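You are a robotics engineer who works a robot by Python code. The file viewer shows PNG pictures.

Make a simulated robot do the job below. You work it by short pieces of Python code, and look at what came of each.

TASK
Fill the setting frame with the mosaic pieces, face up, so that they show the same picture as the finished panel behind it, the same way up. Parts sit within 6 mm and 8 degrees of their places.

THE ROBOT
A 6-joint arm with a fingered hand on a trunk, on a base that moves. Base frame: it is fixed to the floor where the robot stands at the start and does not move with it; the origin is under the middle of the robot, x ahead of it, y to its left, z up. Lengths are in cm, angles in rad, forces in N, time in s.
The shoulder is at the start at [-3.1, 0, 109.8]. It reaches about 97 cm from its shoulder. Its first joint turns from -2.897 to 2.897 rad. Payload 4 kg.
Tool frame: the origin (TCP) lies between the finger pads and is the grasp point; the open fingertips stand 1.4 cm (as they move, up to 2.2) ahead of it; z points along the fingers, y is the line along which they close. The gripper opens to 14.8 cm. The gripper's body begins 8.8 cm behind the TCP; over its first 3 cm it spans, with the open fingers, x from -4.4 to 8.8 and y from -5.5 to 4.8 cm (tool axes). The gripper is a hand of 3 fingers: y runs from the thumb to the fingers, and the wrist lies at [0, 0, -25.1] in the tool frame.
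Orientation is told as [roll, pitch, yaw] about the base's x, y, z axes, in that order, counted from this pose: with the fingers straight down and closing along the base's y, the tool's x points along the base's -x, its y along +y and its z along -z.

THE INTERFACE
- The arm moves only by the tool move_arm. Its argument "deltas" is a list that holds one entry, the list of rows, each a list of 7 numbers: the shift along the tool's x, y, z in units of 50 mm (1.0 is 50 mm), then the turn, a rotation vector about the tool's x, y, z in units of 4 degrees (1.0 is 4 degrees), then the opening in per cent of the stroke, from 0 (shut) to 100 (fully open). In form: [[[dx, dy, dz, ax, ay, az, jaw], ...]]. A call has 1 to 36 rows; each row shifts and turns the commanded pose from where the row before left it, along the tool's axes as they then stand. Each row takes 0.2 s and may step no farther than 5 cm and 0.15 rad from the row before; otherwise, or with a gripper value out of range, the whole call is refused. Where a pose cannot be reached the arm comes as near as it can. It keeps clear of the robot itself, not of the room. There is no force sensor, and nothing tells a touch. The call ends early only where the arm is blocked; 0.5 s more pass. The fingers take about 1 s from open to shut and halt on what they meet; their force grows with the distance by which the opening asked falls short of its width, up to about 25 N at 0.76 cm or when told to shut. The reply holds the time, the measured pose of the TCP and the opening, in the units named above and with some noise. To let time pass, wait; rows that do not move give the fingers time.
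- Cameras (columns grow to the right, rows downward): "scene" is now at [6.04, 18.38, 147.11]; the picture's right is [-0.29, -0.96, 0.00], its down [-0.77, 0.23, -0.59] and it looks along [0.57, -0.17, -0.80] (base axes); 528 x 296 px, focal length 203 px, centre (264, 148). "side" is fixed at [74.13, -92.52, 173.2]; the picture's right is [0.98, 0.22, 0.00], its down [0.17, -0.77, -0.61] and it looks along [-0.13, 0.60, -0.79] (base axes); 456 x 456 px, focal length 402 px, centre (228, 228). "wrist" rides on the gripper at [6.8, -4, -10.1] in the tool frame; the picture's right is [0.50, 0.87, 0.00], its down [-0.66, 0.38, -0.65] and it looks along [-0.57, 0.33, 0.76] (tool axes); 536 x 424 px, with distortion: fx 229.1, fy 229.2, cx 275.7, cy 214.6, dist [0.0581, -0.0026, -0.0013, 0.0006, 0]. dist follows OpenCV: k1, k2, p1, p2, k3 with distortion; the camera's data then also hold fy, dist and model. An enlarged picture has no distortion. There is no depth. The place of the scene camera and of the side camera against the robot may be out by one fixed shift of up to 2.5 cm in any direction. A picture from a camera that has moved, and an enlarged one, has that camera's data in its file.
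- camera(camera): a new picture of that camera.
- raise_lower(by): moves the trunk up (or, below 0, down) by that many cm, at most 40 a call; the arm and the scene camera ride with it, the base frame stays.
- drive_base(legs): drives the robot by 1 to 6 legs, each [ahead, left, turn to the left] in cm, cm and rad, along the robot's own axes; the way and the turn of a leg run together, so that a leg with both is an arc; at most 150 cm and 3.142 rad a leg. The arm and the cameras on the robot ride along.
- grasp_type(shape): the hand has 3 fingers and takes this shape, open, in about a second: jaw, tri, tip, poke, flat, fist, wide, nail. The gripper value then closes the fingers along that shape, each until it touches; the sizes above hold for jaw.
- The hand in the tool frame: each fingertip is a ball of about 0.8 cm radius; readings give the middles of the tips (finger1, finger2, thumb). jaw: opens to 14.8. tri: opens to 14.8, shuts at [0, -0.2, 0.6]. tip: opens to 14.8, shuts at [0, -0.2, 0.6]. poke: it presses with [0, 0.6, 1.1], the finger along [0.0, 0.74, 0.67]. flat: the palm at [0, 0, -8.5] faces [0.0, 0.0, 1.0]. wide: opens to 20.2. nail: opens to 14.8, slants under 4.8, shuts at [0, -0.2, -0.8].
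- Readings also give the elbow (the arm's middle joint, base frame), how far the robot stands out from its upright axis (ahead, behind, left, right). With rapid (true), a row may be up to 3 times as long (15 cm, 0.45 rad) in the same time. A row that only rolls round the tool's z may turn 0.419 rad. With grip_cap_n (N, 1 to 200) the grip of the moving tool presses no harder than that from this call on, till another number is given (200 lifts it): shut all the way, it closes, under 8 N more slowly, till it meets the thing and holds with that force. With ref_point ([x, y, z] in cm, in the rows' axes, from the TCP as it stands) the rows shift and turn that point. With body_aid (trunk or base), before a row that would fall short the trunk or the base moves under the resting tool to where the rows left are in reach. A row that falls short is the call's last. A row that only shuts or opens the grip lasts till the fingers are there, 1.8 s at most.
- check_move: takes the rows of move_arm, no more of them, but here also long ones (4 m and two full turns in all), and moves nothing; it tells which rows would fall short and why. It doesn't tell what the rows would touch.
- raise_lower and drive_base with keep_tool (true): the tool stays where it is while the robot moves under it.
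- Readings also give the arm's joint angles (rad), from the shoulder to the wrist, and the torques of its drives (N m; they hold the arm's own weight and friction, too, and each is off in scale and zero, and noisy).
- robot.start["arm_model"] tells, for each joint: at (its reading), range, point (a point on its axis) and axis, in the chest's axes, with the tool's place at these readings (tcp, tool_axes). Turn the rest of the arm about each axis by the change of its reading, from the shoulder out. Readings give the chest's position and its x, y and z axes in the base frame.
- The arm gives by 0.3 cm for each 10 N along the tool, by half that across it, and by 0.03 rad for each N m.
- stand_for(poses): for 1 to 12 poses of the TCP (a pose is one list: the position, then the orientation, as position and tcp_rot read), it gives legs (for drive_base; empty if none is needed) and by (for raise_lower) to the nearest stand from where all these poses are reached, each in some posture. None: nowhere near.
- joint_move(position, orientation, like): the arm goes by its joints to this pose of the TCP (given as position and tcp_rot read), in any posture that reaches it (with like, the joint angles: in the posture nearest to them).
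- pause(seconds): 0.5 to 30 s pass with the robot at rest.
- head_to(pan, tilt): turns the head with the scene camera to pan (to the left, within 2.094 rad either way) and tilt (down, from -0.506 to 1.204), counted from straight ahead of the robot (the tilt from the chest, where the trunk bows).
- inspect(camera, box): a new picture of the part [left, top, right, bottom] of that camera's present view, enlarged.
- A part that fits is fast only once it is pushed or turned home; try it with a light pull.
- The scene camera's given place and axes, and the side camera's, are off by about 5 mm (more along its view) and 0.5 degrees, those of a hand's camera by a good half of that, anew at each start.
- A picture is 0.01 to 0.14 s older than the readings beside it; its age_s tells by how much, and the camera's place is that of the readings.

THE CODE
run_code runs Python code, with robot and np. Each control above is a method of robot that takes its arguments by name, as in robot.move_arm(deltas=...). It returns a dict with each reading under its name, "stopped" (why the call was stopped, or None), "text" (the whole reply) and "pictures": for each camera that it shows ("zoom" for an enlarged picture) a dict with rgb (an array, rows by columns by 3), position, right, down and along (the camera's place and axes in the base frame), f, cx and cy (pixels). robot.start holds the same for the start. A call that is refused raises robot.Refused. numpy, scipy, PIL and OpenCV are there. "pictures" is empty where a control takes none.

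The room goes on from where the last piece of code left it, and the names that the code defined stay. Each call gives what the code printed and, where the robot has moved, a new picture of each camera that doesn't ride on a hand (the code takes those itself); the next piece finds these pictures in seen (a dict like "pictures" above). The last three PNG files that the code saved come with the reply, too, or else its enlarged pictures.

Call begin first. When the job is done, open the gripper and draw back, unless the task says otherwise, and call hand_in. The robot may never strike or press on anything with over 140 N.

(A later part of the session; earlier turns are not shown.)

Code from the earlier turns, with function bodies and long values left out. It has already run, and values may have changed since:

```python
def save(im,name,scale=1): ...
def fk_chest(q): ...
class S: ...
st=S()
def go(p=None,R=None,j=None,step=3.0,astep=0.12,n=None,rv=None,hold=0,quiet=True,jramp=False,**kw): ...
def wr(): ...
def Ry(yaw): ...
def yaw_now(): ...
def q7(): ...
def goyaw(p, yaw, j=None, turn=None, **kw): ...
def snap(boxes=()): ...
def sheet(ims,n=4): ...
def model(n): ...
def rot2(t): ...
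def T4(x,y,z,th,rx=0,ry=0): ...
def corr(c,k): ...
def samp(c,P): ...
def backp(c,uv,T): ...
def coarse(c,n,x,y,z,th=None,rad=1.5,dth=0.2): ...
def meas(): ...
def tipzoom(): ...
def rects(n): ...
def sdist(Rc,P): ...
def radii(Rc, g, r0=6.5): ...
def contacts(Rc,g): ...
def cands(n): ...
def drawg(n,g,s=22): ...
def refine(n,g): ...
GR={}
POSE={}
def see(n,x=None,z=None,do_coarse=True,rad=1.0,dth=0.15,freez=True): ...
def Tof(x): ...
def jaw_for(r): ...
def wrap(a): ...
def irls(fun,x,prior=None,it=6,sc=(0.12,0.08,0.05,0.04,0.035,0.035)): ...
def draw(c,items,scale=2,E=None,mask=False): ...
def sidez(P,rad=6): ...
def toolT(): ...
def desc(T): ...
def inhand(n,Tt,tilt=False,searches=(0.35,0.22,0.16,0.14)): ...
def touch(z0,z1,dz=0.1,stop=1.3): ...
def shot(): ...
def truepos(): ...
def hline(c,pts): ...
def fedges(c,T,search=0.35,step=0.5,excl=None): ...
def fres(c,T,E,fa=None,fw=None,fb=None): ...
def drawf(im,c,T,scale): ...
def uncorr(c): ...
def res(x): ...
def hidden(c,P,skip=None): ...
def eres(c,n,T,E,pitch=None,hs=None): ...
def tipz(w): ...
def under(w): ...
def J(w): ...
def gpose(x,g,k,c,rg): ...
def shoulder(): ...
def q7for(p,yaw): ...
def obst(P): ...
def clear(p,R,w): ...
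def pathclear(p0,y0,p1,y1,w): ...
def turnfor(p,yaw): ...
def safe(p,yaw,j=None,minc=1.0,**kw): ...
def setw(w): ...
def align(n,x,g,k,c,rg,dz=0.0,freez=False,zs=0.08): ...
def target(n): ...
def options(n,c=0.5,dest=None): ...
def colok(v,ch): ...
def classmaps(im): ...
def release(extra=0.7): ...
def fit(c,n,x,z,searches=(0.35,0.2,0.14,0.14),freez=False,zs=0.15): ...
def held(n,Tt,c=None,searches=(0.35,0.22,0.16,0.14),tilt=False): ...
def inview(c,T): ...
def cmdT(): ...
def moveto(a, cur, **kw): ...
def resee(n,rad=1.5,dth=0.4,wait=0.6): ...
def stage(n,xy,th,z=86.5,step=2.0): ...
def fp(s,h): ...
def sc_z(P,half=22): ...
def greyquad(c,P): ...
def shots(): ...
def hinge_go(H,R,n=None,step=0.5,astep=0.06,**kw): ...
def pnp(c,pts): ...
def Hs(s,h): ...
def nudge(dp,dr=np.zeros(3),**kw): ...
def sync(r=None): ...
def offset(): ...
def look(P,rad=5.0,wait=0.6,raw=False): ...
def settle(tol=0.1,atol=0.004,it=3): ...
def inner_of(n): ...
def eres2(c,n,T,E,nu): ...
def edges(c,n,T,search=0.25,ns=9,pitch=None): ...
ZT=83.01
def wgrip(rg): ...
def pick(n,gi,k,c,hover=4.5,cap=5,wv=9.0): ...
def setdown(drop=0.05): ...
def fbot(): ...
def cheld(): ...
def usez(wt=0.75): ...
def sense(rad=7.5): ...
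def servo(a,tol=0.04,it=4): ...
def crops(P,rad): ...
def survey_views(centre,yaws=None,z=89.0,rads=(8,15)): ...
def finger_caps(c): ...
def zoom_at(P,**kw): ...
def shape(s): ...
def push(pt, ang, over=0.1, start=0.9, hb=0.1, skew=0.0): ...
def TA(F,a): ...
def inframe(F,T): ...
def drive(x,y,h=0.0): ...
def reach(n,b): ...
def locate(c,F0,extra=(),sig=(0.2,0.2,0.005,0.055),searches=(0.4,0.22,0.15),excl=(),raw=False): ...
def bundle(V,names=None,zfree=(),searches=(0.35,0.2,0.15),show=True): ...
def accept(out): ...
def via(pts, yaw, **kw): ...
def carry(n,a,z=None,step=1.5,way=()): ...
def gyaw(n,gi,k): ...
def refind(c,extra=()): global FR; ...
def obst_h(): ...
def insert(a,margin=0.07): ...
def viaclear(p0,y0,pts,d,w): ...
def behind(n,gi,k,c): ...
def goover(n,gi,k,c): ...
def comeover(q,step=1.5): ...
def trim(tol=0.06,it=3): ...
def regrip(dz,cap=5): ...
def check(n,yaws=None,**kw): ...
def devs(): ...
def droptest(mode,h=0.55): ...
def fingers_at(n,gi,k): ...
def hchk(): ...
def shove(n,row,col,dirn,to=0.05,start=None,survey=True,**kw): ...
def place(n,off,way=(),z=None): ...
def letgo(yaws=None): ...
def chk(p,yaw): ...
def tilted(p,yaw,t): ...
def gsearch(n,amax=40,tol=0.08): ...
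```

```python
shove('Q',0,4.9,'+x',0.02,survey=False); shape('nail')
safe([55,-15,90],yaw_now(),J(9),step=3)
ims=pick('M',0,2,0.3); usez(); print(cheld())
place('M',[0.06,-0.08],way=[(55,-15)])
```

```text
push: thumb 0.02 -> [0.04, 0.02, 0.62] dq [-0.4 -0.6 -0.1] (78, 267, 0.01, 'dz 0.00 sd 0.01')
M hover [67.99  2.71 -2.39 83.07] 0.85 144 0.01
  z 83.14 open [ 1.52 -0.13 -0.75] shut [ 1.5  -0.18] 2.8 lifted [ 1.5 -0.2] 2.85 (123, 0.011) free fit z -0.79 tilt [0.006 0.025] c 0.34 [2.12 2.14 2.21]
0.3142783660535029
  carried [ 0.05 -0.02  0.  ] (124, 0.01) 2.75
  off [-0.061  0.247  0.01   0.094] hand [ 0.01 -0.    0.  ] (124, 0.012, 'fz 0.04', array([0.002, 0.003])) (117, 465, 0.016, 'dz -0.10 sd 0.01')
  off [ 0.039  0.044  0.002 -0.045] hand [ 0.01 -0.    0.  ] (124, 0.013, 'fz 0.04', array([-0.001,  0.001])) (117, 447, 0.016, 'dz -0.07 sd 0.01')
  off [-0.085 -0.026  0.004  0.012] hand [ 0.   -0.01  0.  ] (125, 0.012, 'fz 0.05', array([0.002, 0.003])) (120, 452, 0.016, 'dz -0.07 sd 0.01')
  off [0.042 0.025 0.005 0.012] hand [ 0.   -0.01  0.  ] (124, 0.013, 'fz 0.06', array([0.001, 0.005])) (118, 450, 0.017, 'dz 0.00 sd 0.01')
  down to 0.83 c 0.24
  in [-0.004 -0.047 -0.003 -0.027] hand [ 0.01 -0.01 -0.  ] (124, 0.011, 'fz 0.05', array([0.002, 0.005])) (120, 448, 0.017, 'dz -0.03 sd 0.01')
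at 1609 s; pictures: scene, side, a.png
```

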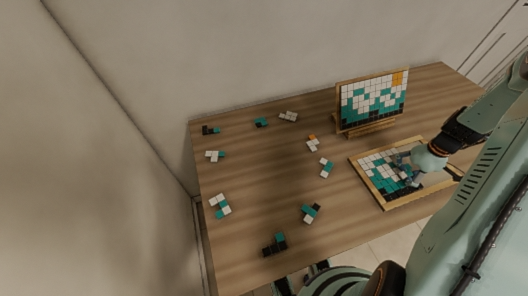

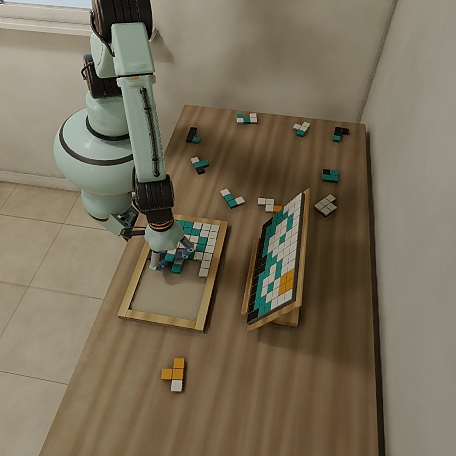

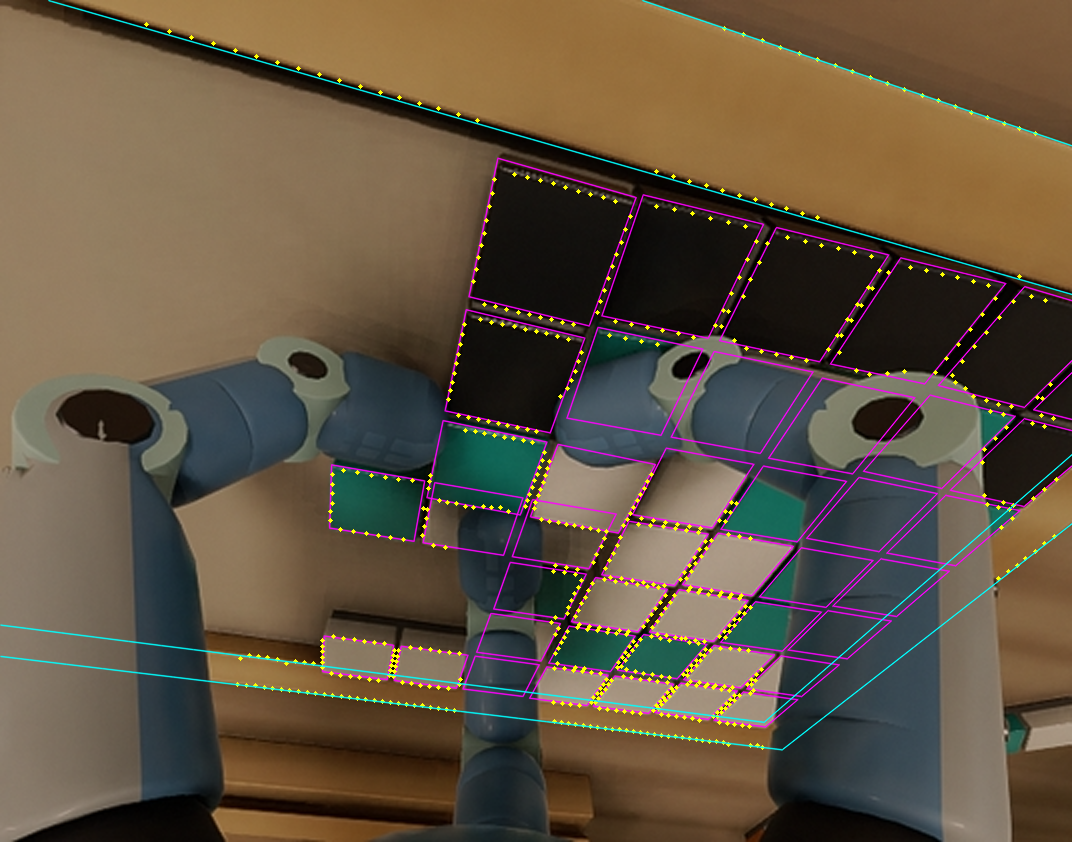

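```python
out=letgo(); save(st.rim,'a.png',1.5)
options('D',0.05)
for gi in (0,1):
    for k in range(3): print(gi,k,fingers_at('D',gi,k))
```

```text
after opening: shift [0.07 0.06] 0.02 129 0.005 frame [-0.   -0.01  0.   -0.01] tool y [0.28 0.96]
   T dev [-0.02  0.01] -0.007 moved [ 0.05 -0.05] cell heights [0. 0. 0. 0.] sd [0.01 0.01 0.  ] 266
   G dev [0.15 0.12] 0.028 moved [ 0.05 -0.01] cell heights [0. 0. 0. 0.] sd [0.01 0.01 0.  ] 384
   H dev [0.09 0.02] 0.003 moved [0.05 0.01] cell heights [ 0.  0. -0. -0.] sd [0.01 0.01 0.  ] 360
   M dev [ 0.17 -0.05] 0.018 moved [0.11 0.08] cell heights [-0.   -0.    0.01  0.02] sd [0.01 0.01 0.01] 363
{'T': (-0.02, 0.01, -0.01), 'J': (0.02, 0.07, -0.01), 'F': (-0.09, 0.06, 0.01), 'E': (0.03, 0.17, 0.01), 'I': (0.12, 0.09, -0.0), 'G': (0.15, 0.12, 0.03), 'H': (0.09, 0.02, 0.0), 'B': (0.11, -0.02, 0.04), 'Q': (0.07, 0.04, 0.01), 'M': (0.17, -0.05, 0.02)}
D 0 0 pick q7 0.5 clr 5.6/5.1 reach 66.8 cam 83 | place q7 2.2 clr 7.2 looks 122
D 0 1 pick q7 -1.6 clr 5.5/5.1 reach 66.8 cam -156 | place q7 0.1 clr 7.2 looks -117
D 0 2 pick q7 2.6 clr 4.4/4.4 reach 66.8 cam -36 | place q7 -2.0 clr 7.2 looks 2
D 1 0 pick q7 -1.1 clr 6.1/5.6 reach 66.7 cam 173 | place q7 0.6 clr 7.5 looks -147
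D 1 1 pick q7 3.1 clr 6.1/5.6 reach 66.7 cam -66 | place q7 -1.4 clr 7.5 looks -27
D 1 2 pick q7 1.0 clr 5.7/5.6 reach 66.7 cam 53 | place q7 2.7 clr 7.5 looks 92
0 0 [[2.9, 0.7], [-2.4, -2.4], [-2.4, 3.8]]
0 1 [[-2.4, 3.8], [2.9, 0.7], [-2.4, -2.4]]
0 2 [[-2.4, -2.4], [-2.4, 3.8], [2.9, 0.7]]
1 0 [[-0.2, 3.9], [2.9, -1.5], [-3.3, -1.5]]
1 1 [[-3.3, -1.5], [-0.2, 3.9], [2.9, -1.5]]
1 2 [[2.9, -1.5], [-3.3, -1.5], [-0.2, 3.9]]
at 1621 s; pictures: scene, side, a.png
```

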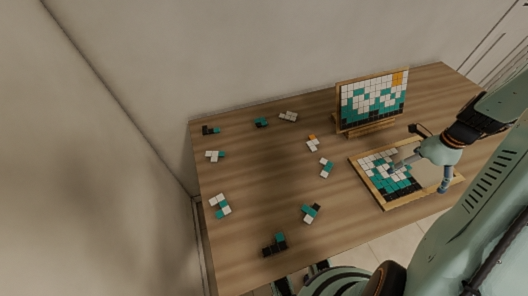

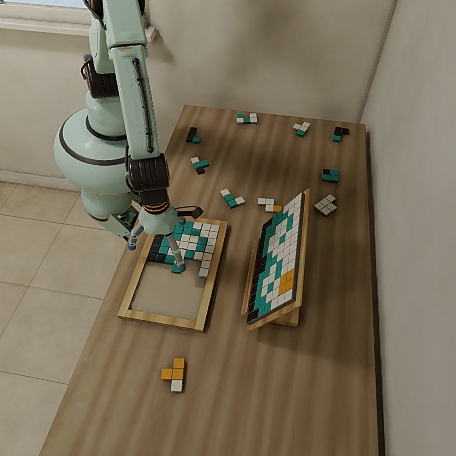

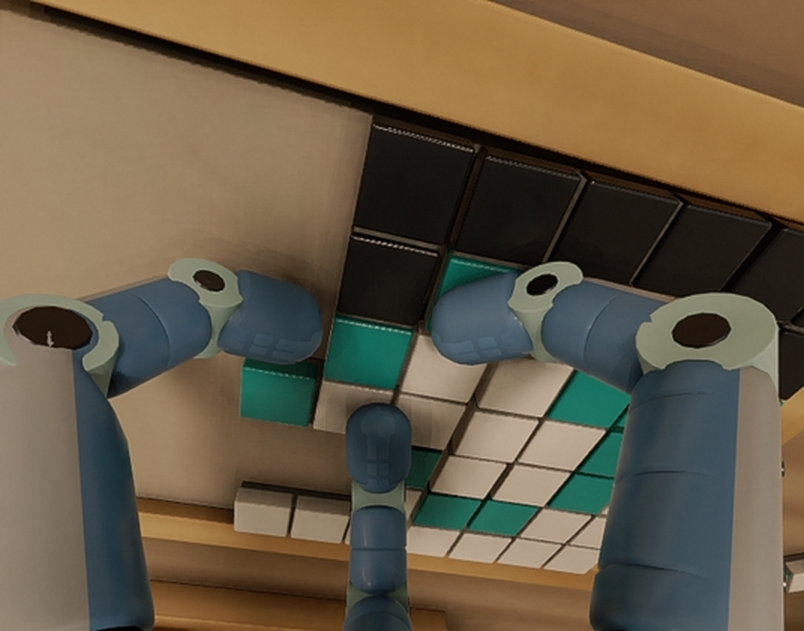

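```python
safe([55,-15,90],yaw_now(),J(9),step=3)
g,rg=GR['D'][1]; x=POSE['D'].copy(); x[3]=ZT; p,yaw=gpose(x,g,0,0.0,rg)
via([[62,-6,89],[78,-8,88]],yaw,step=3)
ims=pick('D',1,0,0.0); usez(); print(cheld())
```

```text
D hover [ 85.54 -10.75   2.48  82.94] 0.9 180 0.003
  z 82.87 open [ 0.29  0.28 -0.27] shut [0.17 0.34] 5.86 lifted [0.19 0.32] 5.86 (173, 0.003) free fit z -0.3 tilt [0.001 0.014] c 0.09 [3.43 3.48 3.42]
0.06620895412671968
at 1645 s; pictures: scene, side, 2261_zoom.png, 2264_zoom.png, 2267_zoom.png
```

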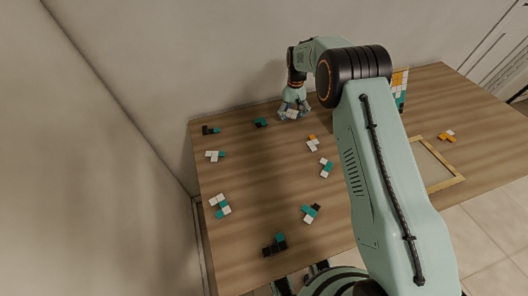

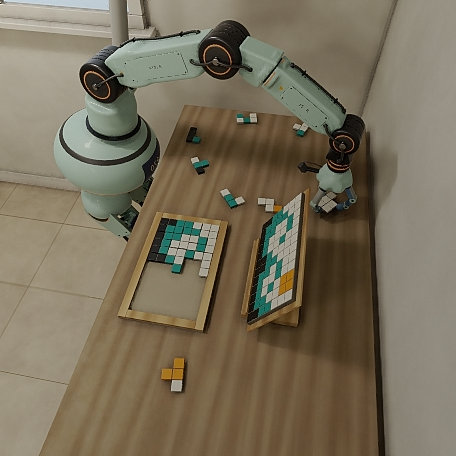

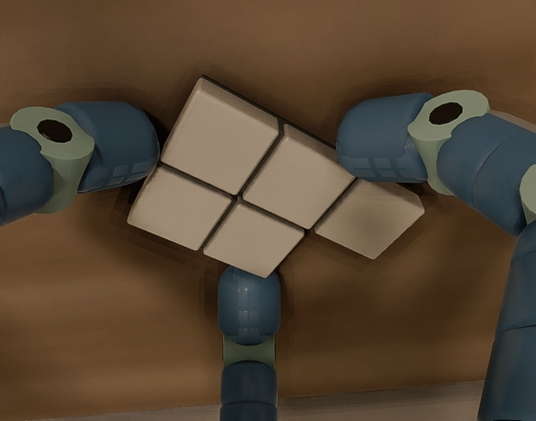

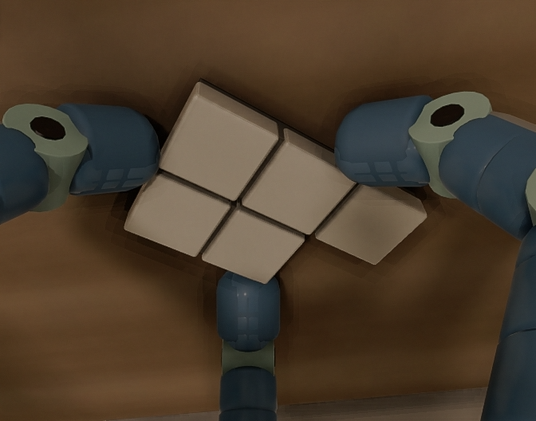

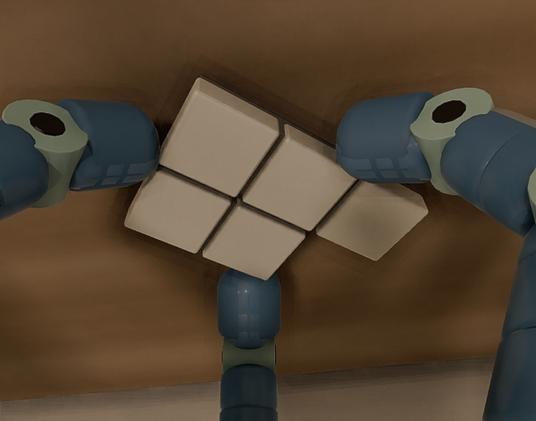

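```python
z=st.p[2]+0.4
via([[78,-6,z],[66,-5,z]],yaw_now(),step=1.3); hchk()
place('D',[0.07,-0.04],way=[(55,-12),(52,-26)]); trim(tol=0.045,it=2)
```

```text
hold [0.01 0.02 0.  ] (172, 0.006) 5.86
  carried [0.01 0.03 0.  ] (166, 0.009) 5.86
  off [0.077 0.017 0.003 0.085] hand [ 0.01 -0.01  0.  ] (166, 0.007, 'fz 0.03', array([0.01 , 0.012])) (160, 291, 0.012, 'dz 0.01 sd 0.01')
  off [0.076 0.017 0.003 0.082] hand [ 0.01 -0.01  0.  ] (166, 0.008, 'fz 0.03', array([0.01 , 0.012])) (159, 291, 0.011, 'dz -0.01 sd 0.01')
  off [ 0.042  0.026  0.003 -0.13 ] hand [ 0.01 -0.01  0.  ] (167, 0.008, 'fz 0.04', array([0.008, 0.012])) (157, 285, 0.009, 'dz -0.02 sd 0.01')
  off [ 0.025  0.03  -0.005  0.146] hand [ 0.01 -0.01  0.  ] (165, 0.007, 'fz 0.03', array([0.001, 0.017])) (159, 292, 0.009, 'dz -0.02 sd 0.01')
  down to 1.0 c 0.07
  in [-0.129 -0.042 -0.001  0.078] hand [-0.01 -0.01  0.  ] (169, 0.007, 'fz 0.03', array([-0.   ,  0.009])) (150, 290, 0.008, 'dz -0.10 sd 0.01')
  trim [-0.063 -0.04  -0.009  0.014] hand [-0.06 -0.01  0.01] (170, 0.005, 'fz 0.01', array([-0.002, -0.002]))
  trim [-0.001 -0.018 -0.004  0.037] hand [-0.08  0.    0.01] (169, 0.005, 'fz 0.00', array([ 0.002, -0.003]))
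at 1669 s; pictures: scene, side, a.png
```

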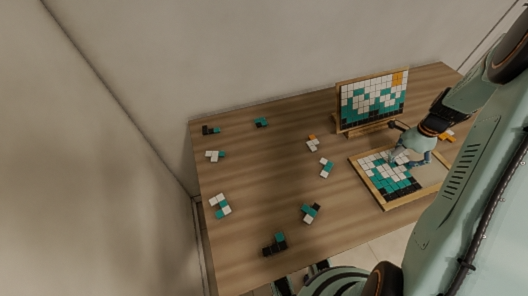

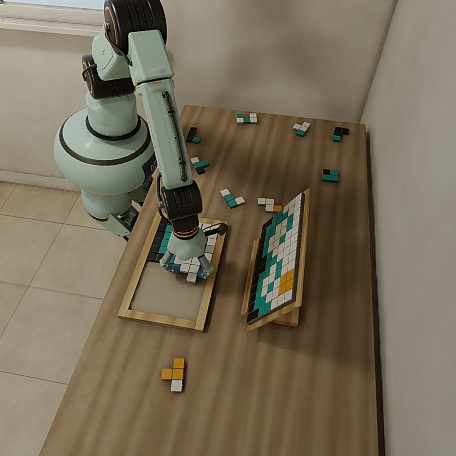

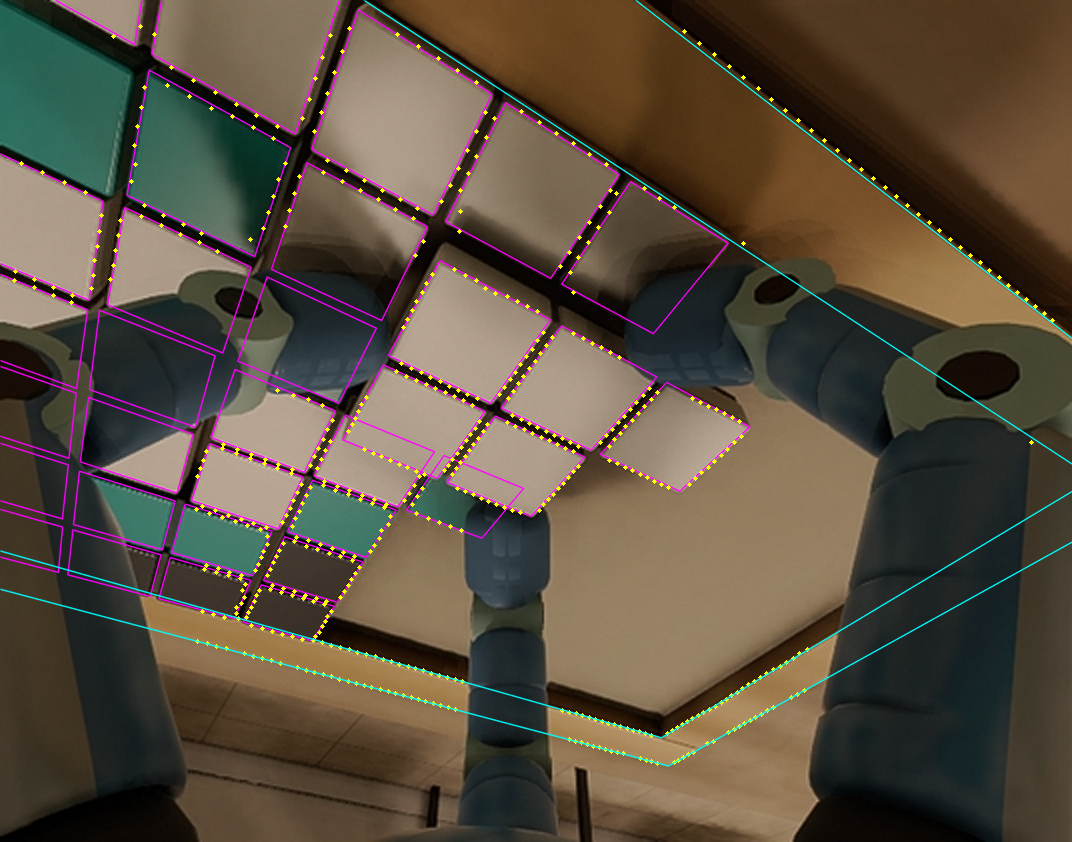

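```python
out=letgo(); save(st.rim,'a.png',1.5)
```

```text
after opening: shift [ 0.1  -0.36] 0.012 169 0.004 frame [-0.09 -0.   -0.    0.04] tool y [ 0.01 -1.  ]
   D dev [ 0.16 -0.46] 0.007 moved [ 0.09 -0.4 ] cell heights [-0.    0.   -0.01 -0.01 -0.01] sd [0.01 0.01 0.01] 480
   I dev [0.11 0.04] -0.002 moved [-0.01 -0.05] cell heights [-0. -0. -0. -0.] sd [0.01 0.01 0.  ] 348
   D dev [ 0.16 -0.46] 0.007 moved [-0. -0.] cell heights [-0.    0.   -0.01 -0.01 -0.01] sd [0.01 0.01 0.01] 480
{'T': (-0.02, 0.01, -0.01), 'J': (0.01, 0.03, -0.01), 'F': (-0.09, 0.06, 0.01), 'E': (0.02, 0.15, 0.01), 'I': (0.11, 0.04, -0.0), 'G': (0.13, 0.07, 0.03), 'H': (0.08, -0.03, 0.01), 'B': (0.09, -0.06, 0.03), 'Q': (0.06, -0.0, 0.01), 'M': (0.14, -0.09, 0.01), 'D': (0.16, -0.46, 0.01)}
at 1681 s; pictures: scene, side, a.png
```

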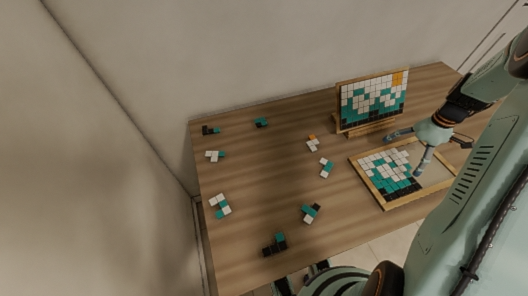

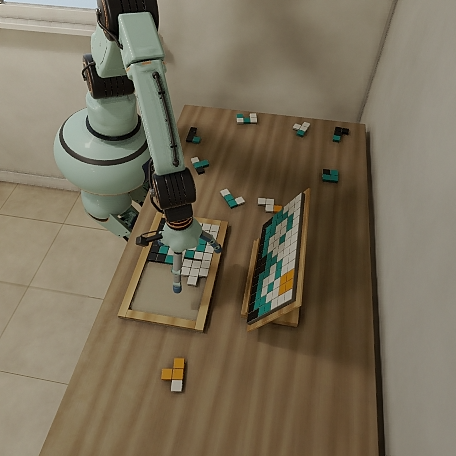

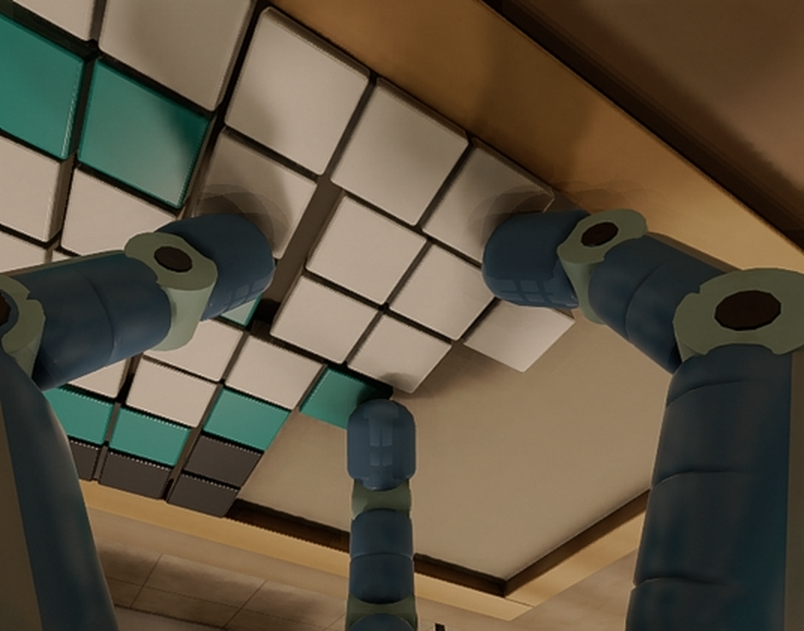

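```python
shove('D',1.25,7,'+y',0.05,survey=False)
shove('M',4.8,5,'+y',0.05)
for gi in range(4):
    for k in range(3): print(gi,k,fingers_at('C',gi,k))
```

```text
push: thumb 0.05 -> [0.01, 0.05, 0.61] dq [-0.  -0.1  0.4] (104, 125, 0.005, 'dz 0.02 sd 0.02')
  push: thumb 0.05 -> [0.01, 0.05, 0.61] dq [ 0.1  0.1 -0.2] (142, 575, 0.016, 'dz 0.13 sd 0.01')
   H dev [0.11 0.03] 0.015 moved [0.03 0.06] cell heights [0. 0. 0. 0.] sd [0.01 0.01 0.  ] 360
   Q dev [0.08 0.11] 0.005 moved [0.03 0.11] cell heights [0. 0. 0. 0.] sd [0.01 0.01 0.  ] 221
   M dev [0.12 0.14] 0.022 moved [-0.01  0.09] cell heights [-0.01 -0.01 -0.02 -0.02] sd [0.01 0.01 0.01] 374
   D dev [0.14 0.18] 0.014 moved [-0.02  0.13] cell heights [0. 0. 0. 0. 0.] sd [0.01 0.01 0.  ] 423
{'T': (-0.01, 0.03, -0.01), 'J': (0.03, 0.07, -0.01), 'F': (-0.09, 0.07, 0.01), 'E': (0.03, 0.18, 0.01), 'I': (0.14, 0.09, -0.0), 'G': (0.16, 0.12, 0.03), 'H': (0.11, 0.03, 0.02), 'B': (0.12, -0.01, 0.03), 'Q': (0.08, 0.11, 0.01), 'M': (0.12, 0.14, 0.02), 'D': (0.14, 0.18, 0.01)}
0 0 [[3.2, -0.0], [-2.2, -3.1], [-2.2, 3.1]]
0 1 [[-2.2, 3.1], [3.2, -0.0], [-2.2, -3.1]]
0 2 [[-2.2, -3.1], [-2.2, 3.1], [3.2, 0.0]]
1 0 [[-0.0, 3.2], [3.1, -2.2], [-3.1, -2.2]]
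1 1 [[-3.1, -2.2], [0.0, 3.2], [3.1, -2.2]]
1 2 [[3.1, -2.2], [-3.1, -2.2], [-0.0, 3.2]]
2 0 [[-3.2, -0.0], [2.2, 3.1], [2.2, -3.1]]
2 1 [[2.2, -3.1], [-3.2, 0.0], [2.2, 3.1]]
2 2 [[2.2, 3.1], [2.2, -3.1], [-3.2, -0.0]]
3 0 [[0.0, -3.2], [-3.1, 2.2], [3.1, 2.2]]
3 1 [[3.1, 2.2], [-0.0, -3.2], [-3.1, 2.2]]
3 2 [[-3.1, 2.2], [3.1, 2.2], [0.0, -3.2]]
at 1716 s; pictures: scene, side, 2360_zoom.png, 2364_zoom.png, 2365_zoom.png
```

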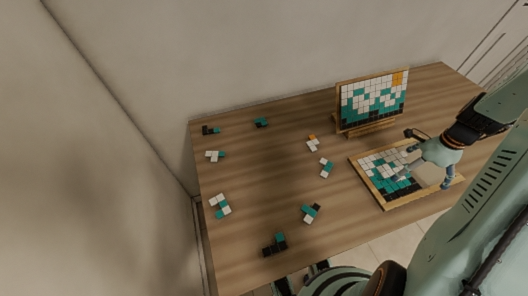

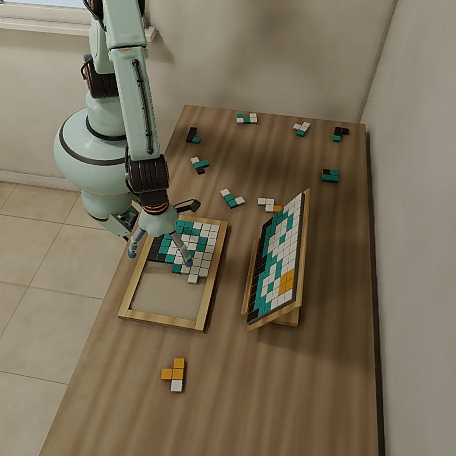

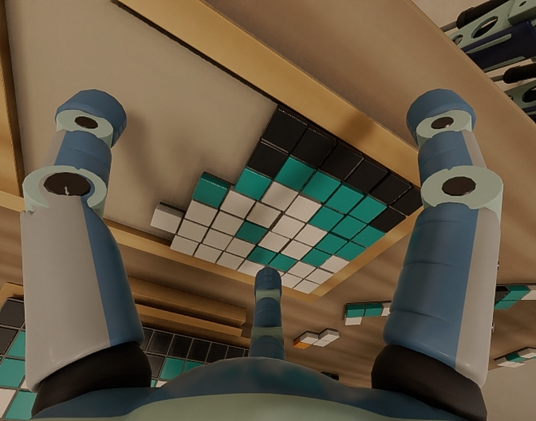

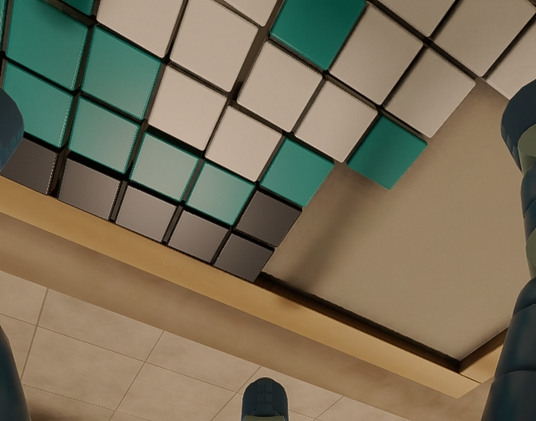

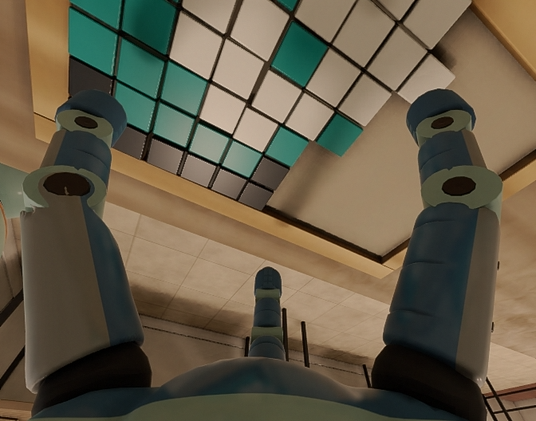

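```python
safe([55,-15,90],yaw_now(),J(9),step=3)
g,rg=GR['C'][1]; x=POSE['C'].copy(); x[3]=ZT; p,yaw=gpose(x,g,0,0.0,rg)
via([[62,-4,89],[78,0,88]],yaw,step=3)
ims=pick('C',1,0,-0.02); usez(); print(cheld()); save(st.c['rgb'],'b.png',1)
if cheld()<0.17:
    z=st.p[2]+0.4; via([[78,0,z],[66,-3,z]],yaw_now(),step=1.3); hchk()
    place('C',[0.1,0.15],way=[(54,-12),(48,-26)])
```

```text
C hover [85.75  1.98  0.06 82.91] 0.9 144 0.006
  z 82.97 open [-0.01 -0.42 -0.38] shut [-0.16 -0.44] 5.55 lifted [-0.14 -0.39] 5.54 (107, 0.005) free fit z -0.41 tilt [-0.007 -0.007] c 0.18 [3.32 3.44 3.41]
0.15257104708400426
  hold [ 0.01  0.06 -0.  ] (113, 0.008) 5.5
  carried [ 0.03 -0.   -0.  ] (134, 0.009) 5.52
  off [ 0.067 -0.102  0.005  0.017] hand [-0.02  0.03 -0.01] (136, 0.008, 'fz -0.07', array([0.004, 0.002])) (99, 201, 0.008, 'dz -0.05 sd 0.01')
  off [ 0.025  0.007 -0.002  0.011] hand [-0.02  0.04 -0.01] (137, 0.009, 'fz -0.06', array([-0.002,  0.008])) (97, 205, 0.006, 'dz -0.04 sd 0.01')
  down to 1.0 c 0.07
  in [ 0.032  0.032 -0.008  0.051] hand [ 0.01  0.02 -0.  ] (134, 0.012, 'fz -0.06', array([-0.003, -0.   ])) (97, 198, 0.007, 'dz -0.09 sd 0.01')
at 1755 s; pictures: scene, side, b.png, a.png
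```

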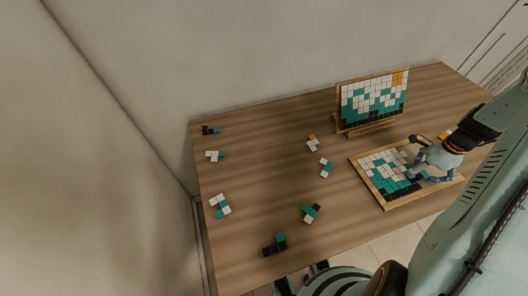

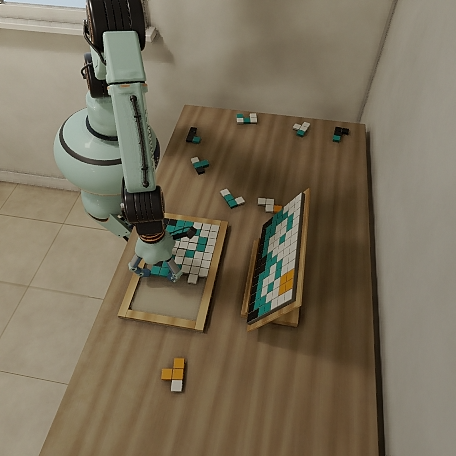

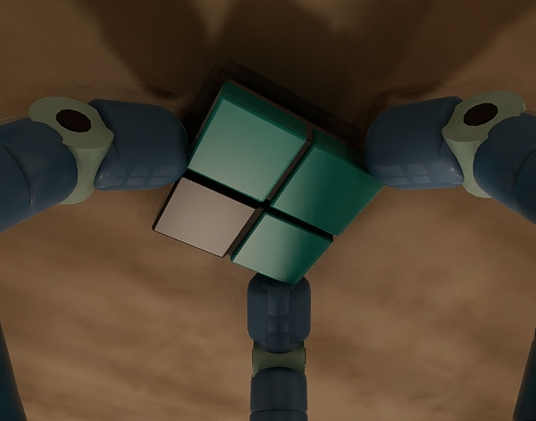

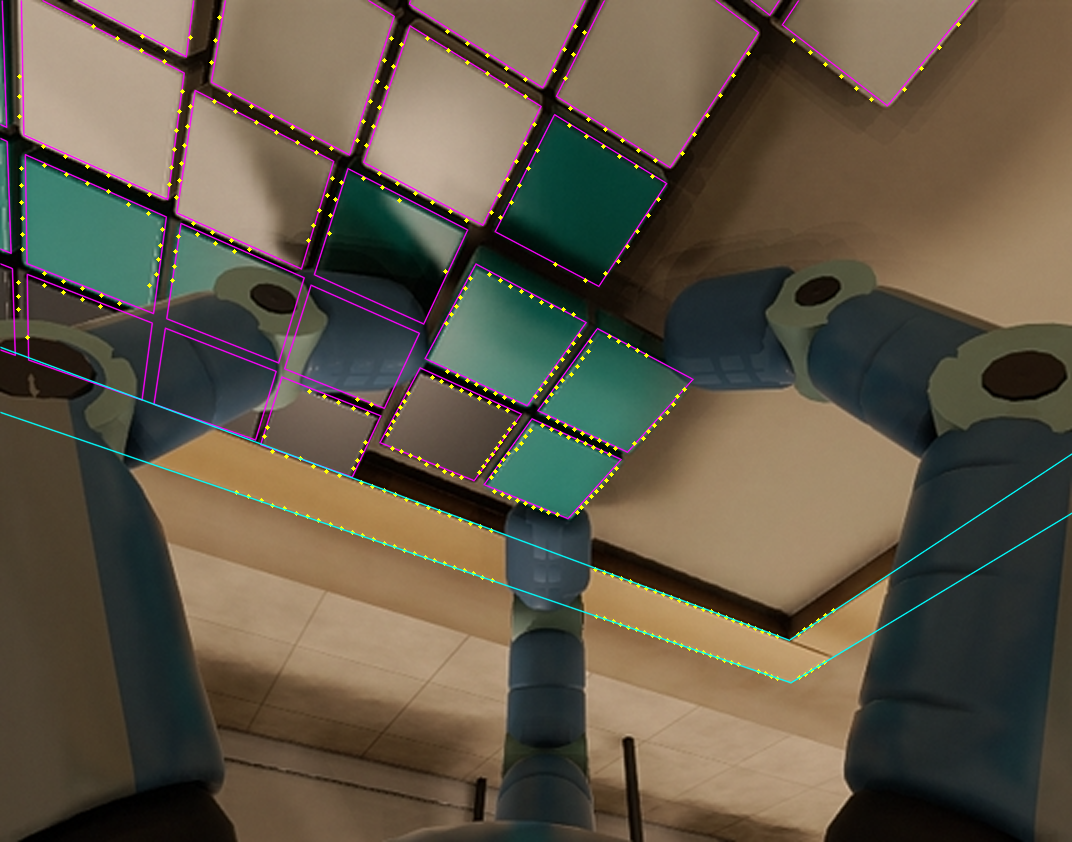

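```python
out=letgo(); save(st.rim,'a.png',1.5)
for n in 'SO':
    options(n,0.3)
    for k in range(3): print(k,fingers_at(n,0,k))
```

```text
after opening: shift [-0.09  0.19] 0.003 68 0.005 frame [ 0.08 -0.02  0.    0.03] tool y [ 0. -1.]
   C dev [ 0.06 -0.14] -0.001 moved [-0.08 -0.32] cell heights [-0.01 -0.02  0.01  0.01] sd [0.01 0.01 0.01] 279
   C dev [ 0.05 -0.28] -0.007 moved [-0.01 -0.14] cell heights [-0.01 -0.02  0.   -0.01] sd [0.01 0.01 0.01] 382
{'T': (-0.01, 0.01, 0.0), 'J': (0.03, 0.07, -0.02), 'F': (-0.09, 0.07, 0.01), 'E': (0.03, 0.17, 0.02), 'I': (0.14, 0.08, -0.0), 'G': (0.16, 0.11, 0.02), 'H': (0.1, 0.01, 0.02), 'B': (0.12, -0.05, 0.03), 'Q': (0.08, 0.09, 0.01), 'M': (0.12, 0.12, 0.02), 'D': (0.14, 0.15, 0.01), 'C': (0.05, -0.28, -0.01)}
S 0 0 pick q7 2.8 clr -8.0/-8.0 reach 21.3 cam -13 | place q7 1.2 clr 16.5 looks 167
S 0 1 pick q7 0.7 clr -8.0/-8.0 reach 21.3 cam 106 | place q7 -0.9 clr 19.0 looks -72
S 0 2 pick q7 -1.4 clr -8.0/-8.0 reach 21.3 cam -133 | place q7 -3.0 clr 19.0 looks 47
0 [[1.3, 0.1], [0.3, -3.7], [-2.5, -0.9]]
1 [[-2.5, -0.9], [1.3, 0.1], [0.3, -3.7]]
2 [[0.3, -3.7], [-2.5, -0.9], [1.3, 0.1]]
O 0 0 pick q7 -2.9 clr 3.9/3.6 reach 41.7 cam -95 | place q7 0.3 clr 8.7 looks -132
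O 0 1 pick q7 1.3 clr 3.9/3.6 reach 41.7 cam 24 | place q7 -1.8 clr 8.7 looks -12
O 0 2 pick q7 -0.8 clr 3.9/3.6 reach 41.7 cam 144 | place q7 2.4 clr 8.7 looks 107
0 [[-0.3, 3.7], [2.5, 0.9], [-1.3, -0.1]]
1 [[-1.3, -0.1], [-0.3, 3.7], [2.5, 0.9]]
2 [[2.5, 0.9], [-1.3, -0.1], [-0.3, 3.7]]
at 1766 s; pictures: scene, side, a.png
```

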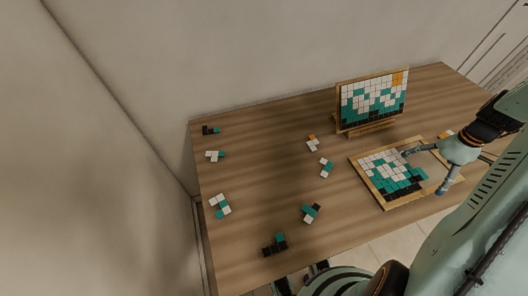

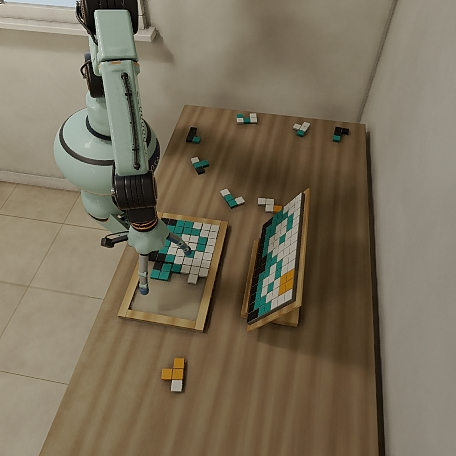

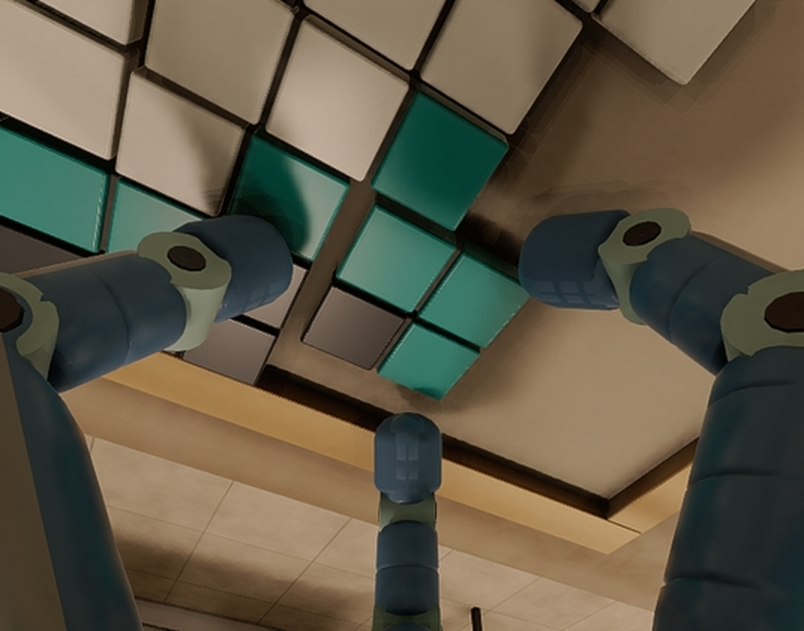

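```python
shove('C',4.5,7,'+y',0.05)
safe([52,-22,90],yaw_now(),J(9),step=3)
ims=pick('O',0,1,0.3); usez(); print(cheld())
place('O',[0.11,0.04],way=[(53,-24)])
```

```text
push: thumb 0.05 -> [0.05, 0.05, 0.63] dq [0.  0.4 0. ] (186, 508, 0.009, 'dz 0.03 sd 0.01')
   C dev [0.02 0.  ] -0.021 moved [-0.03 -0.05] cell heights [-0.03 -0.02 -0.02 -0.02] sd [0.01 0.01 0.01] 372
{'T': (-0.01, 0.03, 0.0), 'J': (0.01, 0.08, -0.01), 'F': (-0.1, 0.09, 0.01), 'E': (0.02, 0.2, 0.02), 'I': (0.13, 0.11, -0.0), 'G': (0.16, 0.13, 0.02), 'H': (0.1, 0.05, 0.02), 'B': (0.12, -0.02, 0.03), 'Q': (0.07, 0.14, 0.01), 'M': (0.11, 0.16, 0.02), 'D': (0.14, 0.2, 0.02), 'C': (0.02, 0.0, -0.02)}
O hover [ 57.81 -14.18  -2.46  83.04] 0.62 95 0.005
  z 83.07 open [-0.9  -1.28 -0.75] shut [-0.96 -1.3 ] 2.73 lifted [-0.92 -1.34] 2.74 (89, 0.008) free fit z -0.67 tilt [0.016 0.004] c 0.25 [2.02 2.15 2.32]
0.3165000883688579
  carried [-0.01  0.01 -0.  ] (121, 0.007) 2.73
  off [-0.054  0.134  0.     0.084] hand [ 0.02 -0.02 -0.  ] (122, 0.009, 'fz -0.02', array([0.012, 0.002])) (85, 233, 0.009, 'dz -0.03 sd 0.01')
  off [ 0.029 -0.026  0.001 -0.061] hand [ 0.01 -0.02 -0.  ] (122, 0.01, 'fz -0.02', array([0.014, 0.004])) (86, 225, 0.008, 'dz 0.03 sd 0.01')
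  down to 0.78 c 0.29
  in [-0.006  0.065 -0.017  0.04 ] hand [ 0.06 -0.06  0.02] (117, 0.014, 'fz 0.02', array([0.021, 0.023])) (84, 224, 0.009, 'dz -0.01 sd 0.01')
  trim [-0.073 -0.075 -0.005  0.01 ] hand [ 0.06 -0.05  0.01] (117, 0.016, 'fz 0.01', array([0.018, 0.026]))
  trim [ 0.061 -0.018  0.002 -0.009] hand [ 0.07 -0.05  0.01] (117, 0.016, 'fz 0.02', array([0.016, 0.024]))
  trim [ 0.059 -0.018  0.002 -0.008] hand [ 0.07 -0.05  0.01] (117, 0.016, 'fz 0.02', array([0.018, 0.025]))
at 1823 s; pictures: scene, side, a.png
```

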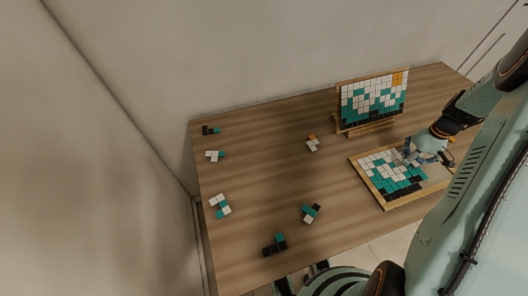

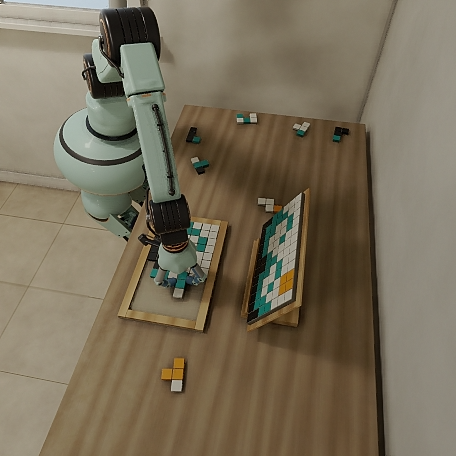

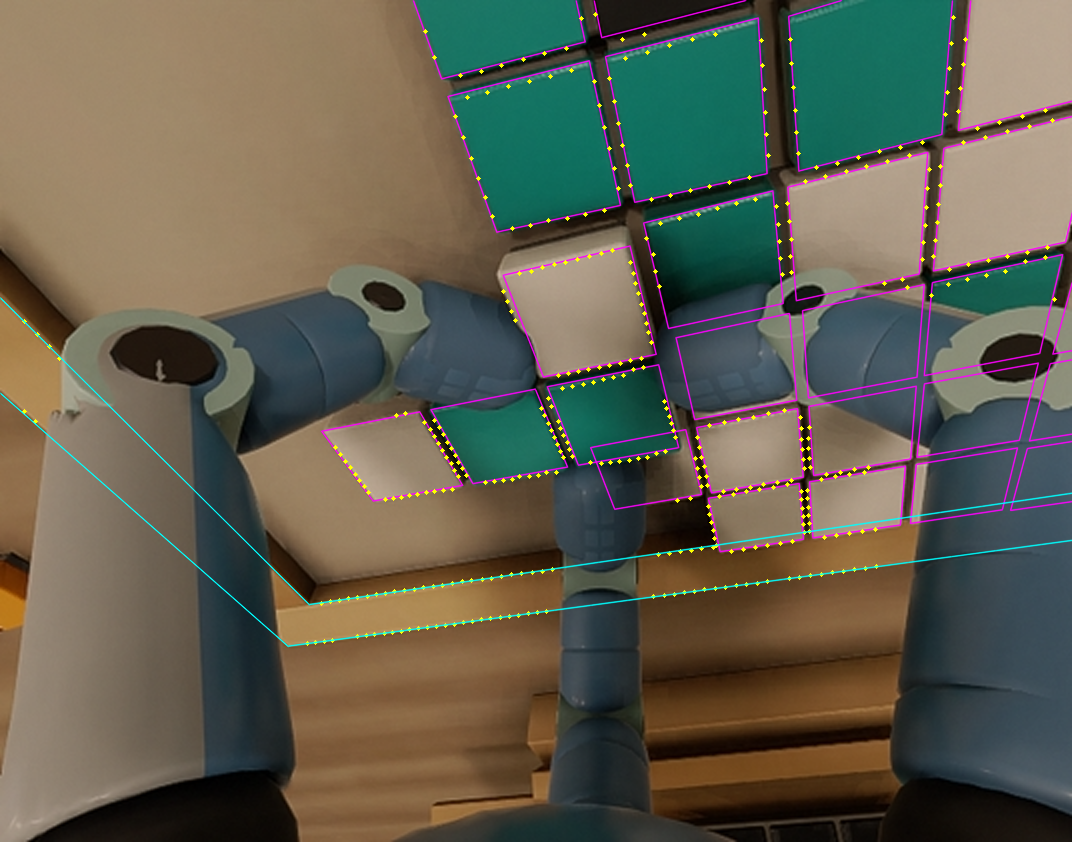

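```python
out=letgo(); save(st.rim,'a.png',1.5)
for gi in range(len(GR['N'])):
    for k in range(3): print(gi,k,fingers_at('N',gi,k))
options('N',0.25)
```

```text
after opening: shift [-0.07  0.  ] 0.018 120 0.008 frame [-0.   -0.01  0.   -0.02] tool y [0.69 0.72]
   T dev [-0.05  0.11] -0.02 moved [-0.03  0.08] cell heights [0. 0. 0. 0.] sd [0.02 0.02 0.  ] 115
   I dev [0.08 0.05] -0.005 moved [-0.05 -0.06] cell heights [0. 0. 0. 0.] sd [0.01 0.02 0.  ] 111
   G dev [0.11 0.13] 0.024 moved [-0.05  0.  ] cell heights [0. 0. 0. 0.] sd [0.01 0.01 0.  ] 246
   B dev [0.07 0.05] 0.018 moved [-0.05  0.07] cell heights [0. 0. 0. 0. 0.] sd [0.01 0.01 0.  ] 264
   C dev [-0.03 -0.05] -0.017 moved [-0.04 -0.05] cell heights [-0. -0. -0. -0.] sd [0.01 0.01 0.  ] 357
   O dev [ 0.09 -0.04] 0.023 moved [-0.08 -0.06] cell heights [ 0.02  0.01 -0.   -0.01] sd [0.01 0.01 0.01] 364
{'T': (-0.05, 0.11, -0.02), 'J': (0.01, 0.08, -0.01), 'F': (-0.1, 0.09, 0.01), 'E': (-0.02, 0.18, 0.02), 'I': (0.08, 0.05, -0.01), 'G': (0.11, 0.13, 0.02), 'H': (0.05, 0.01, 0.02), 'B': (0.07, 0.05, 0.02), 'Q': (0.02, 0.09, 0.0), 'M': (0.07, 0.11, 0.02), 'D': (0.09, 0.15, 0.01), 'C': (-0.03, -0.05, -0.02), 'O': (0.09, -0.04, 0.02)}
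0 0 [[-0.9, 1.8], [0.6, -1.8], [-3.3, -1.4]]
0 1 [[-3.3, -1.4], [-0.9, 1.8], [0.6, -1.8]]
0 2 [[0.6, -1.8], [-3.3, -1.4], [-0.9, 1.8]]
1 0 [[3.3, 1.4], [0.9, -1.8], [-0.6, 1.8]]
1 1 [[-0.6, 1.8], [3.3, 1.4], [0.9, -1.8]]
1 2 [[0.9, -1.8], [-0.6, 1.8], [3.3, 1.4]]
N 0 0 pick q7 -0.3 clr 1.4/0.7 reach 52.3 cam 119 | place q7 0.7 clr 6.9 looks -154
N 0 1 pick q7 -2.4 clr 1.4/0.7 reach 52.3 cam -120 | place q7 -1.4 clr 7.1 looks -34
N 0 2 pick q7 1.8 clr 1.4/0.7 reach 52.3 cam 0 | place q7 2.8 clr 7.1 looks 85
N 1 0 pick q7 0.8 clr 3.8/3.5 reach 50.5 cam 59 | place q7 1.8 clr 4.4 looks 145
N 1 1 pick q7 -1.3 clr 3.8/3.5 reach 50.5 cam 179 | place q7 -0.3 clr 4.4 looks -94
N 1 2 pick q7 2.9 clr -0.1/0.1 reach 50.5 cam -60 | place q7 -2.4 clr 4.4 looks 25
at 1835 s; pictures: scene, side, a.png
```

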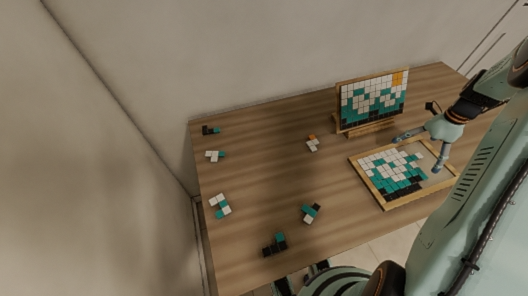

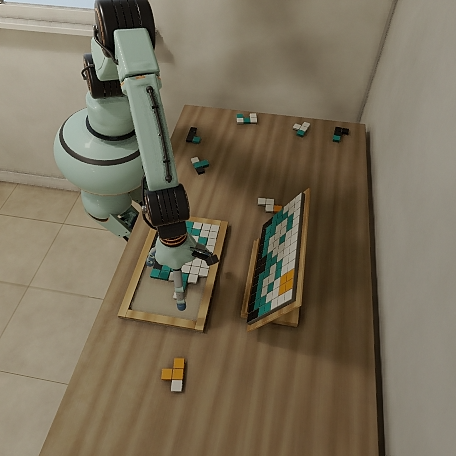

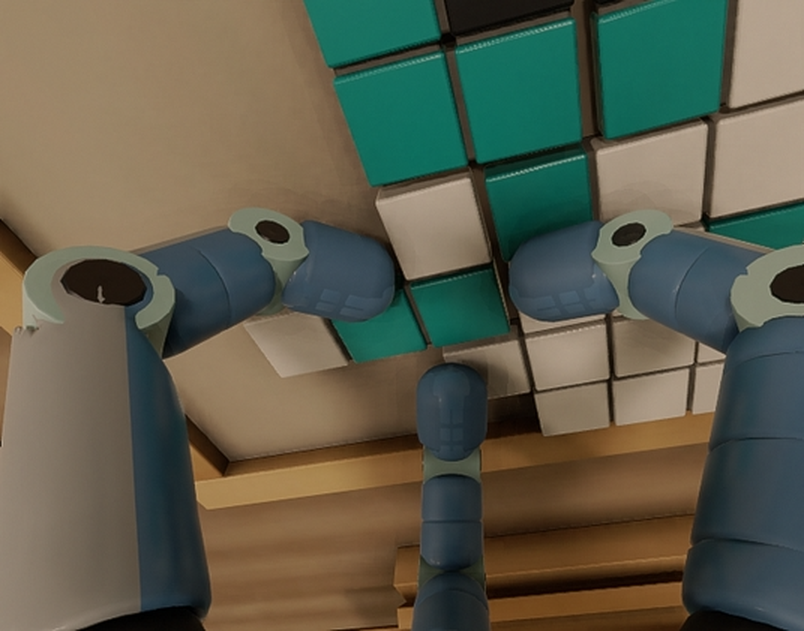

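```python
shove('O',2,8.15,'-x',-0.02,survey=False)
shove('D',1,7.1,'-x',-0.06,start=0.5,hb=0.2)
```

```text
push: thumb 0.06 -> [-0.04, 0.06, 0.64] dq [-0.2  0.1 -0.2] (137, 656, 0.014, 'dz -0.03 sd 0.01')
  push: thumb 0.06 -> [-0.04, 0.06, 0.64] dq [ 0.3  0.7 -0.2] (74, 776, 0.014, 'dz -0.03 sd 0.01')
   I dev [0.07 0.1 ] 0.002 moved [-0.01  0.05] cell heights [ 0.  0.  0. -0.] sd [0.01 0.01 0.  ] 365
   D dev [0.05 0.16] 0.003 moved [-0.01  0.01] cell heights [0.   0.   0.01 0.   0.  ] sd [0.01 0.01 0.01] 480
   O dev [ 0.08 -0.03] 0.019 moved [0.06 0.01] cell heights [0. 0. 0. 0.] sd [0.01 0.01 0.  ] 377
{'T': (0.0, 0.15, -0.03), 'J': (-0.02, 0.09, -0.01), 'F': (-0.12, 0.07, 0.01), 'E': (-0.0, 0.19, 0.01), 'I': (0.07, 0.1, 0.0), 'G': (0.12, 0.13, 0.03), 'H': (0.05, 0.05, 0.02), 'B': (0.08, 0.03, 0.02), 'Q': (0.02, 0.12, 0.0), 'M': (0.08, 0.14, 0.02), 'D': (0.05, 0.16, 0.0), 'C': (-0.02, -0.01, -0.02), 'O': (0.08, -0.03, 0.02)}
at 1867 s; pictures: scene, side, 2557_zoom.png, 2561_zoom.png, 2562_zoom.png
```

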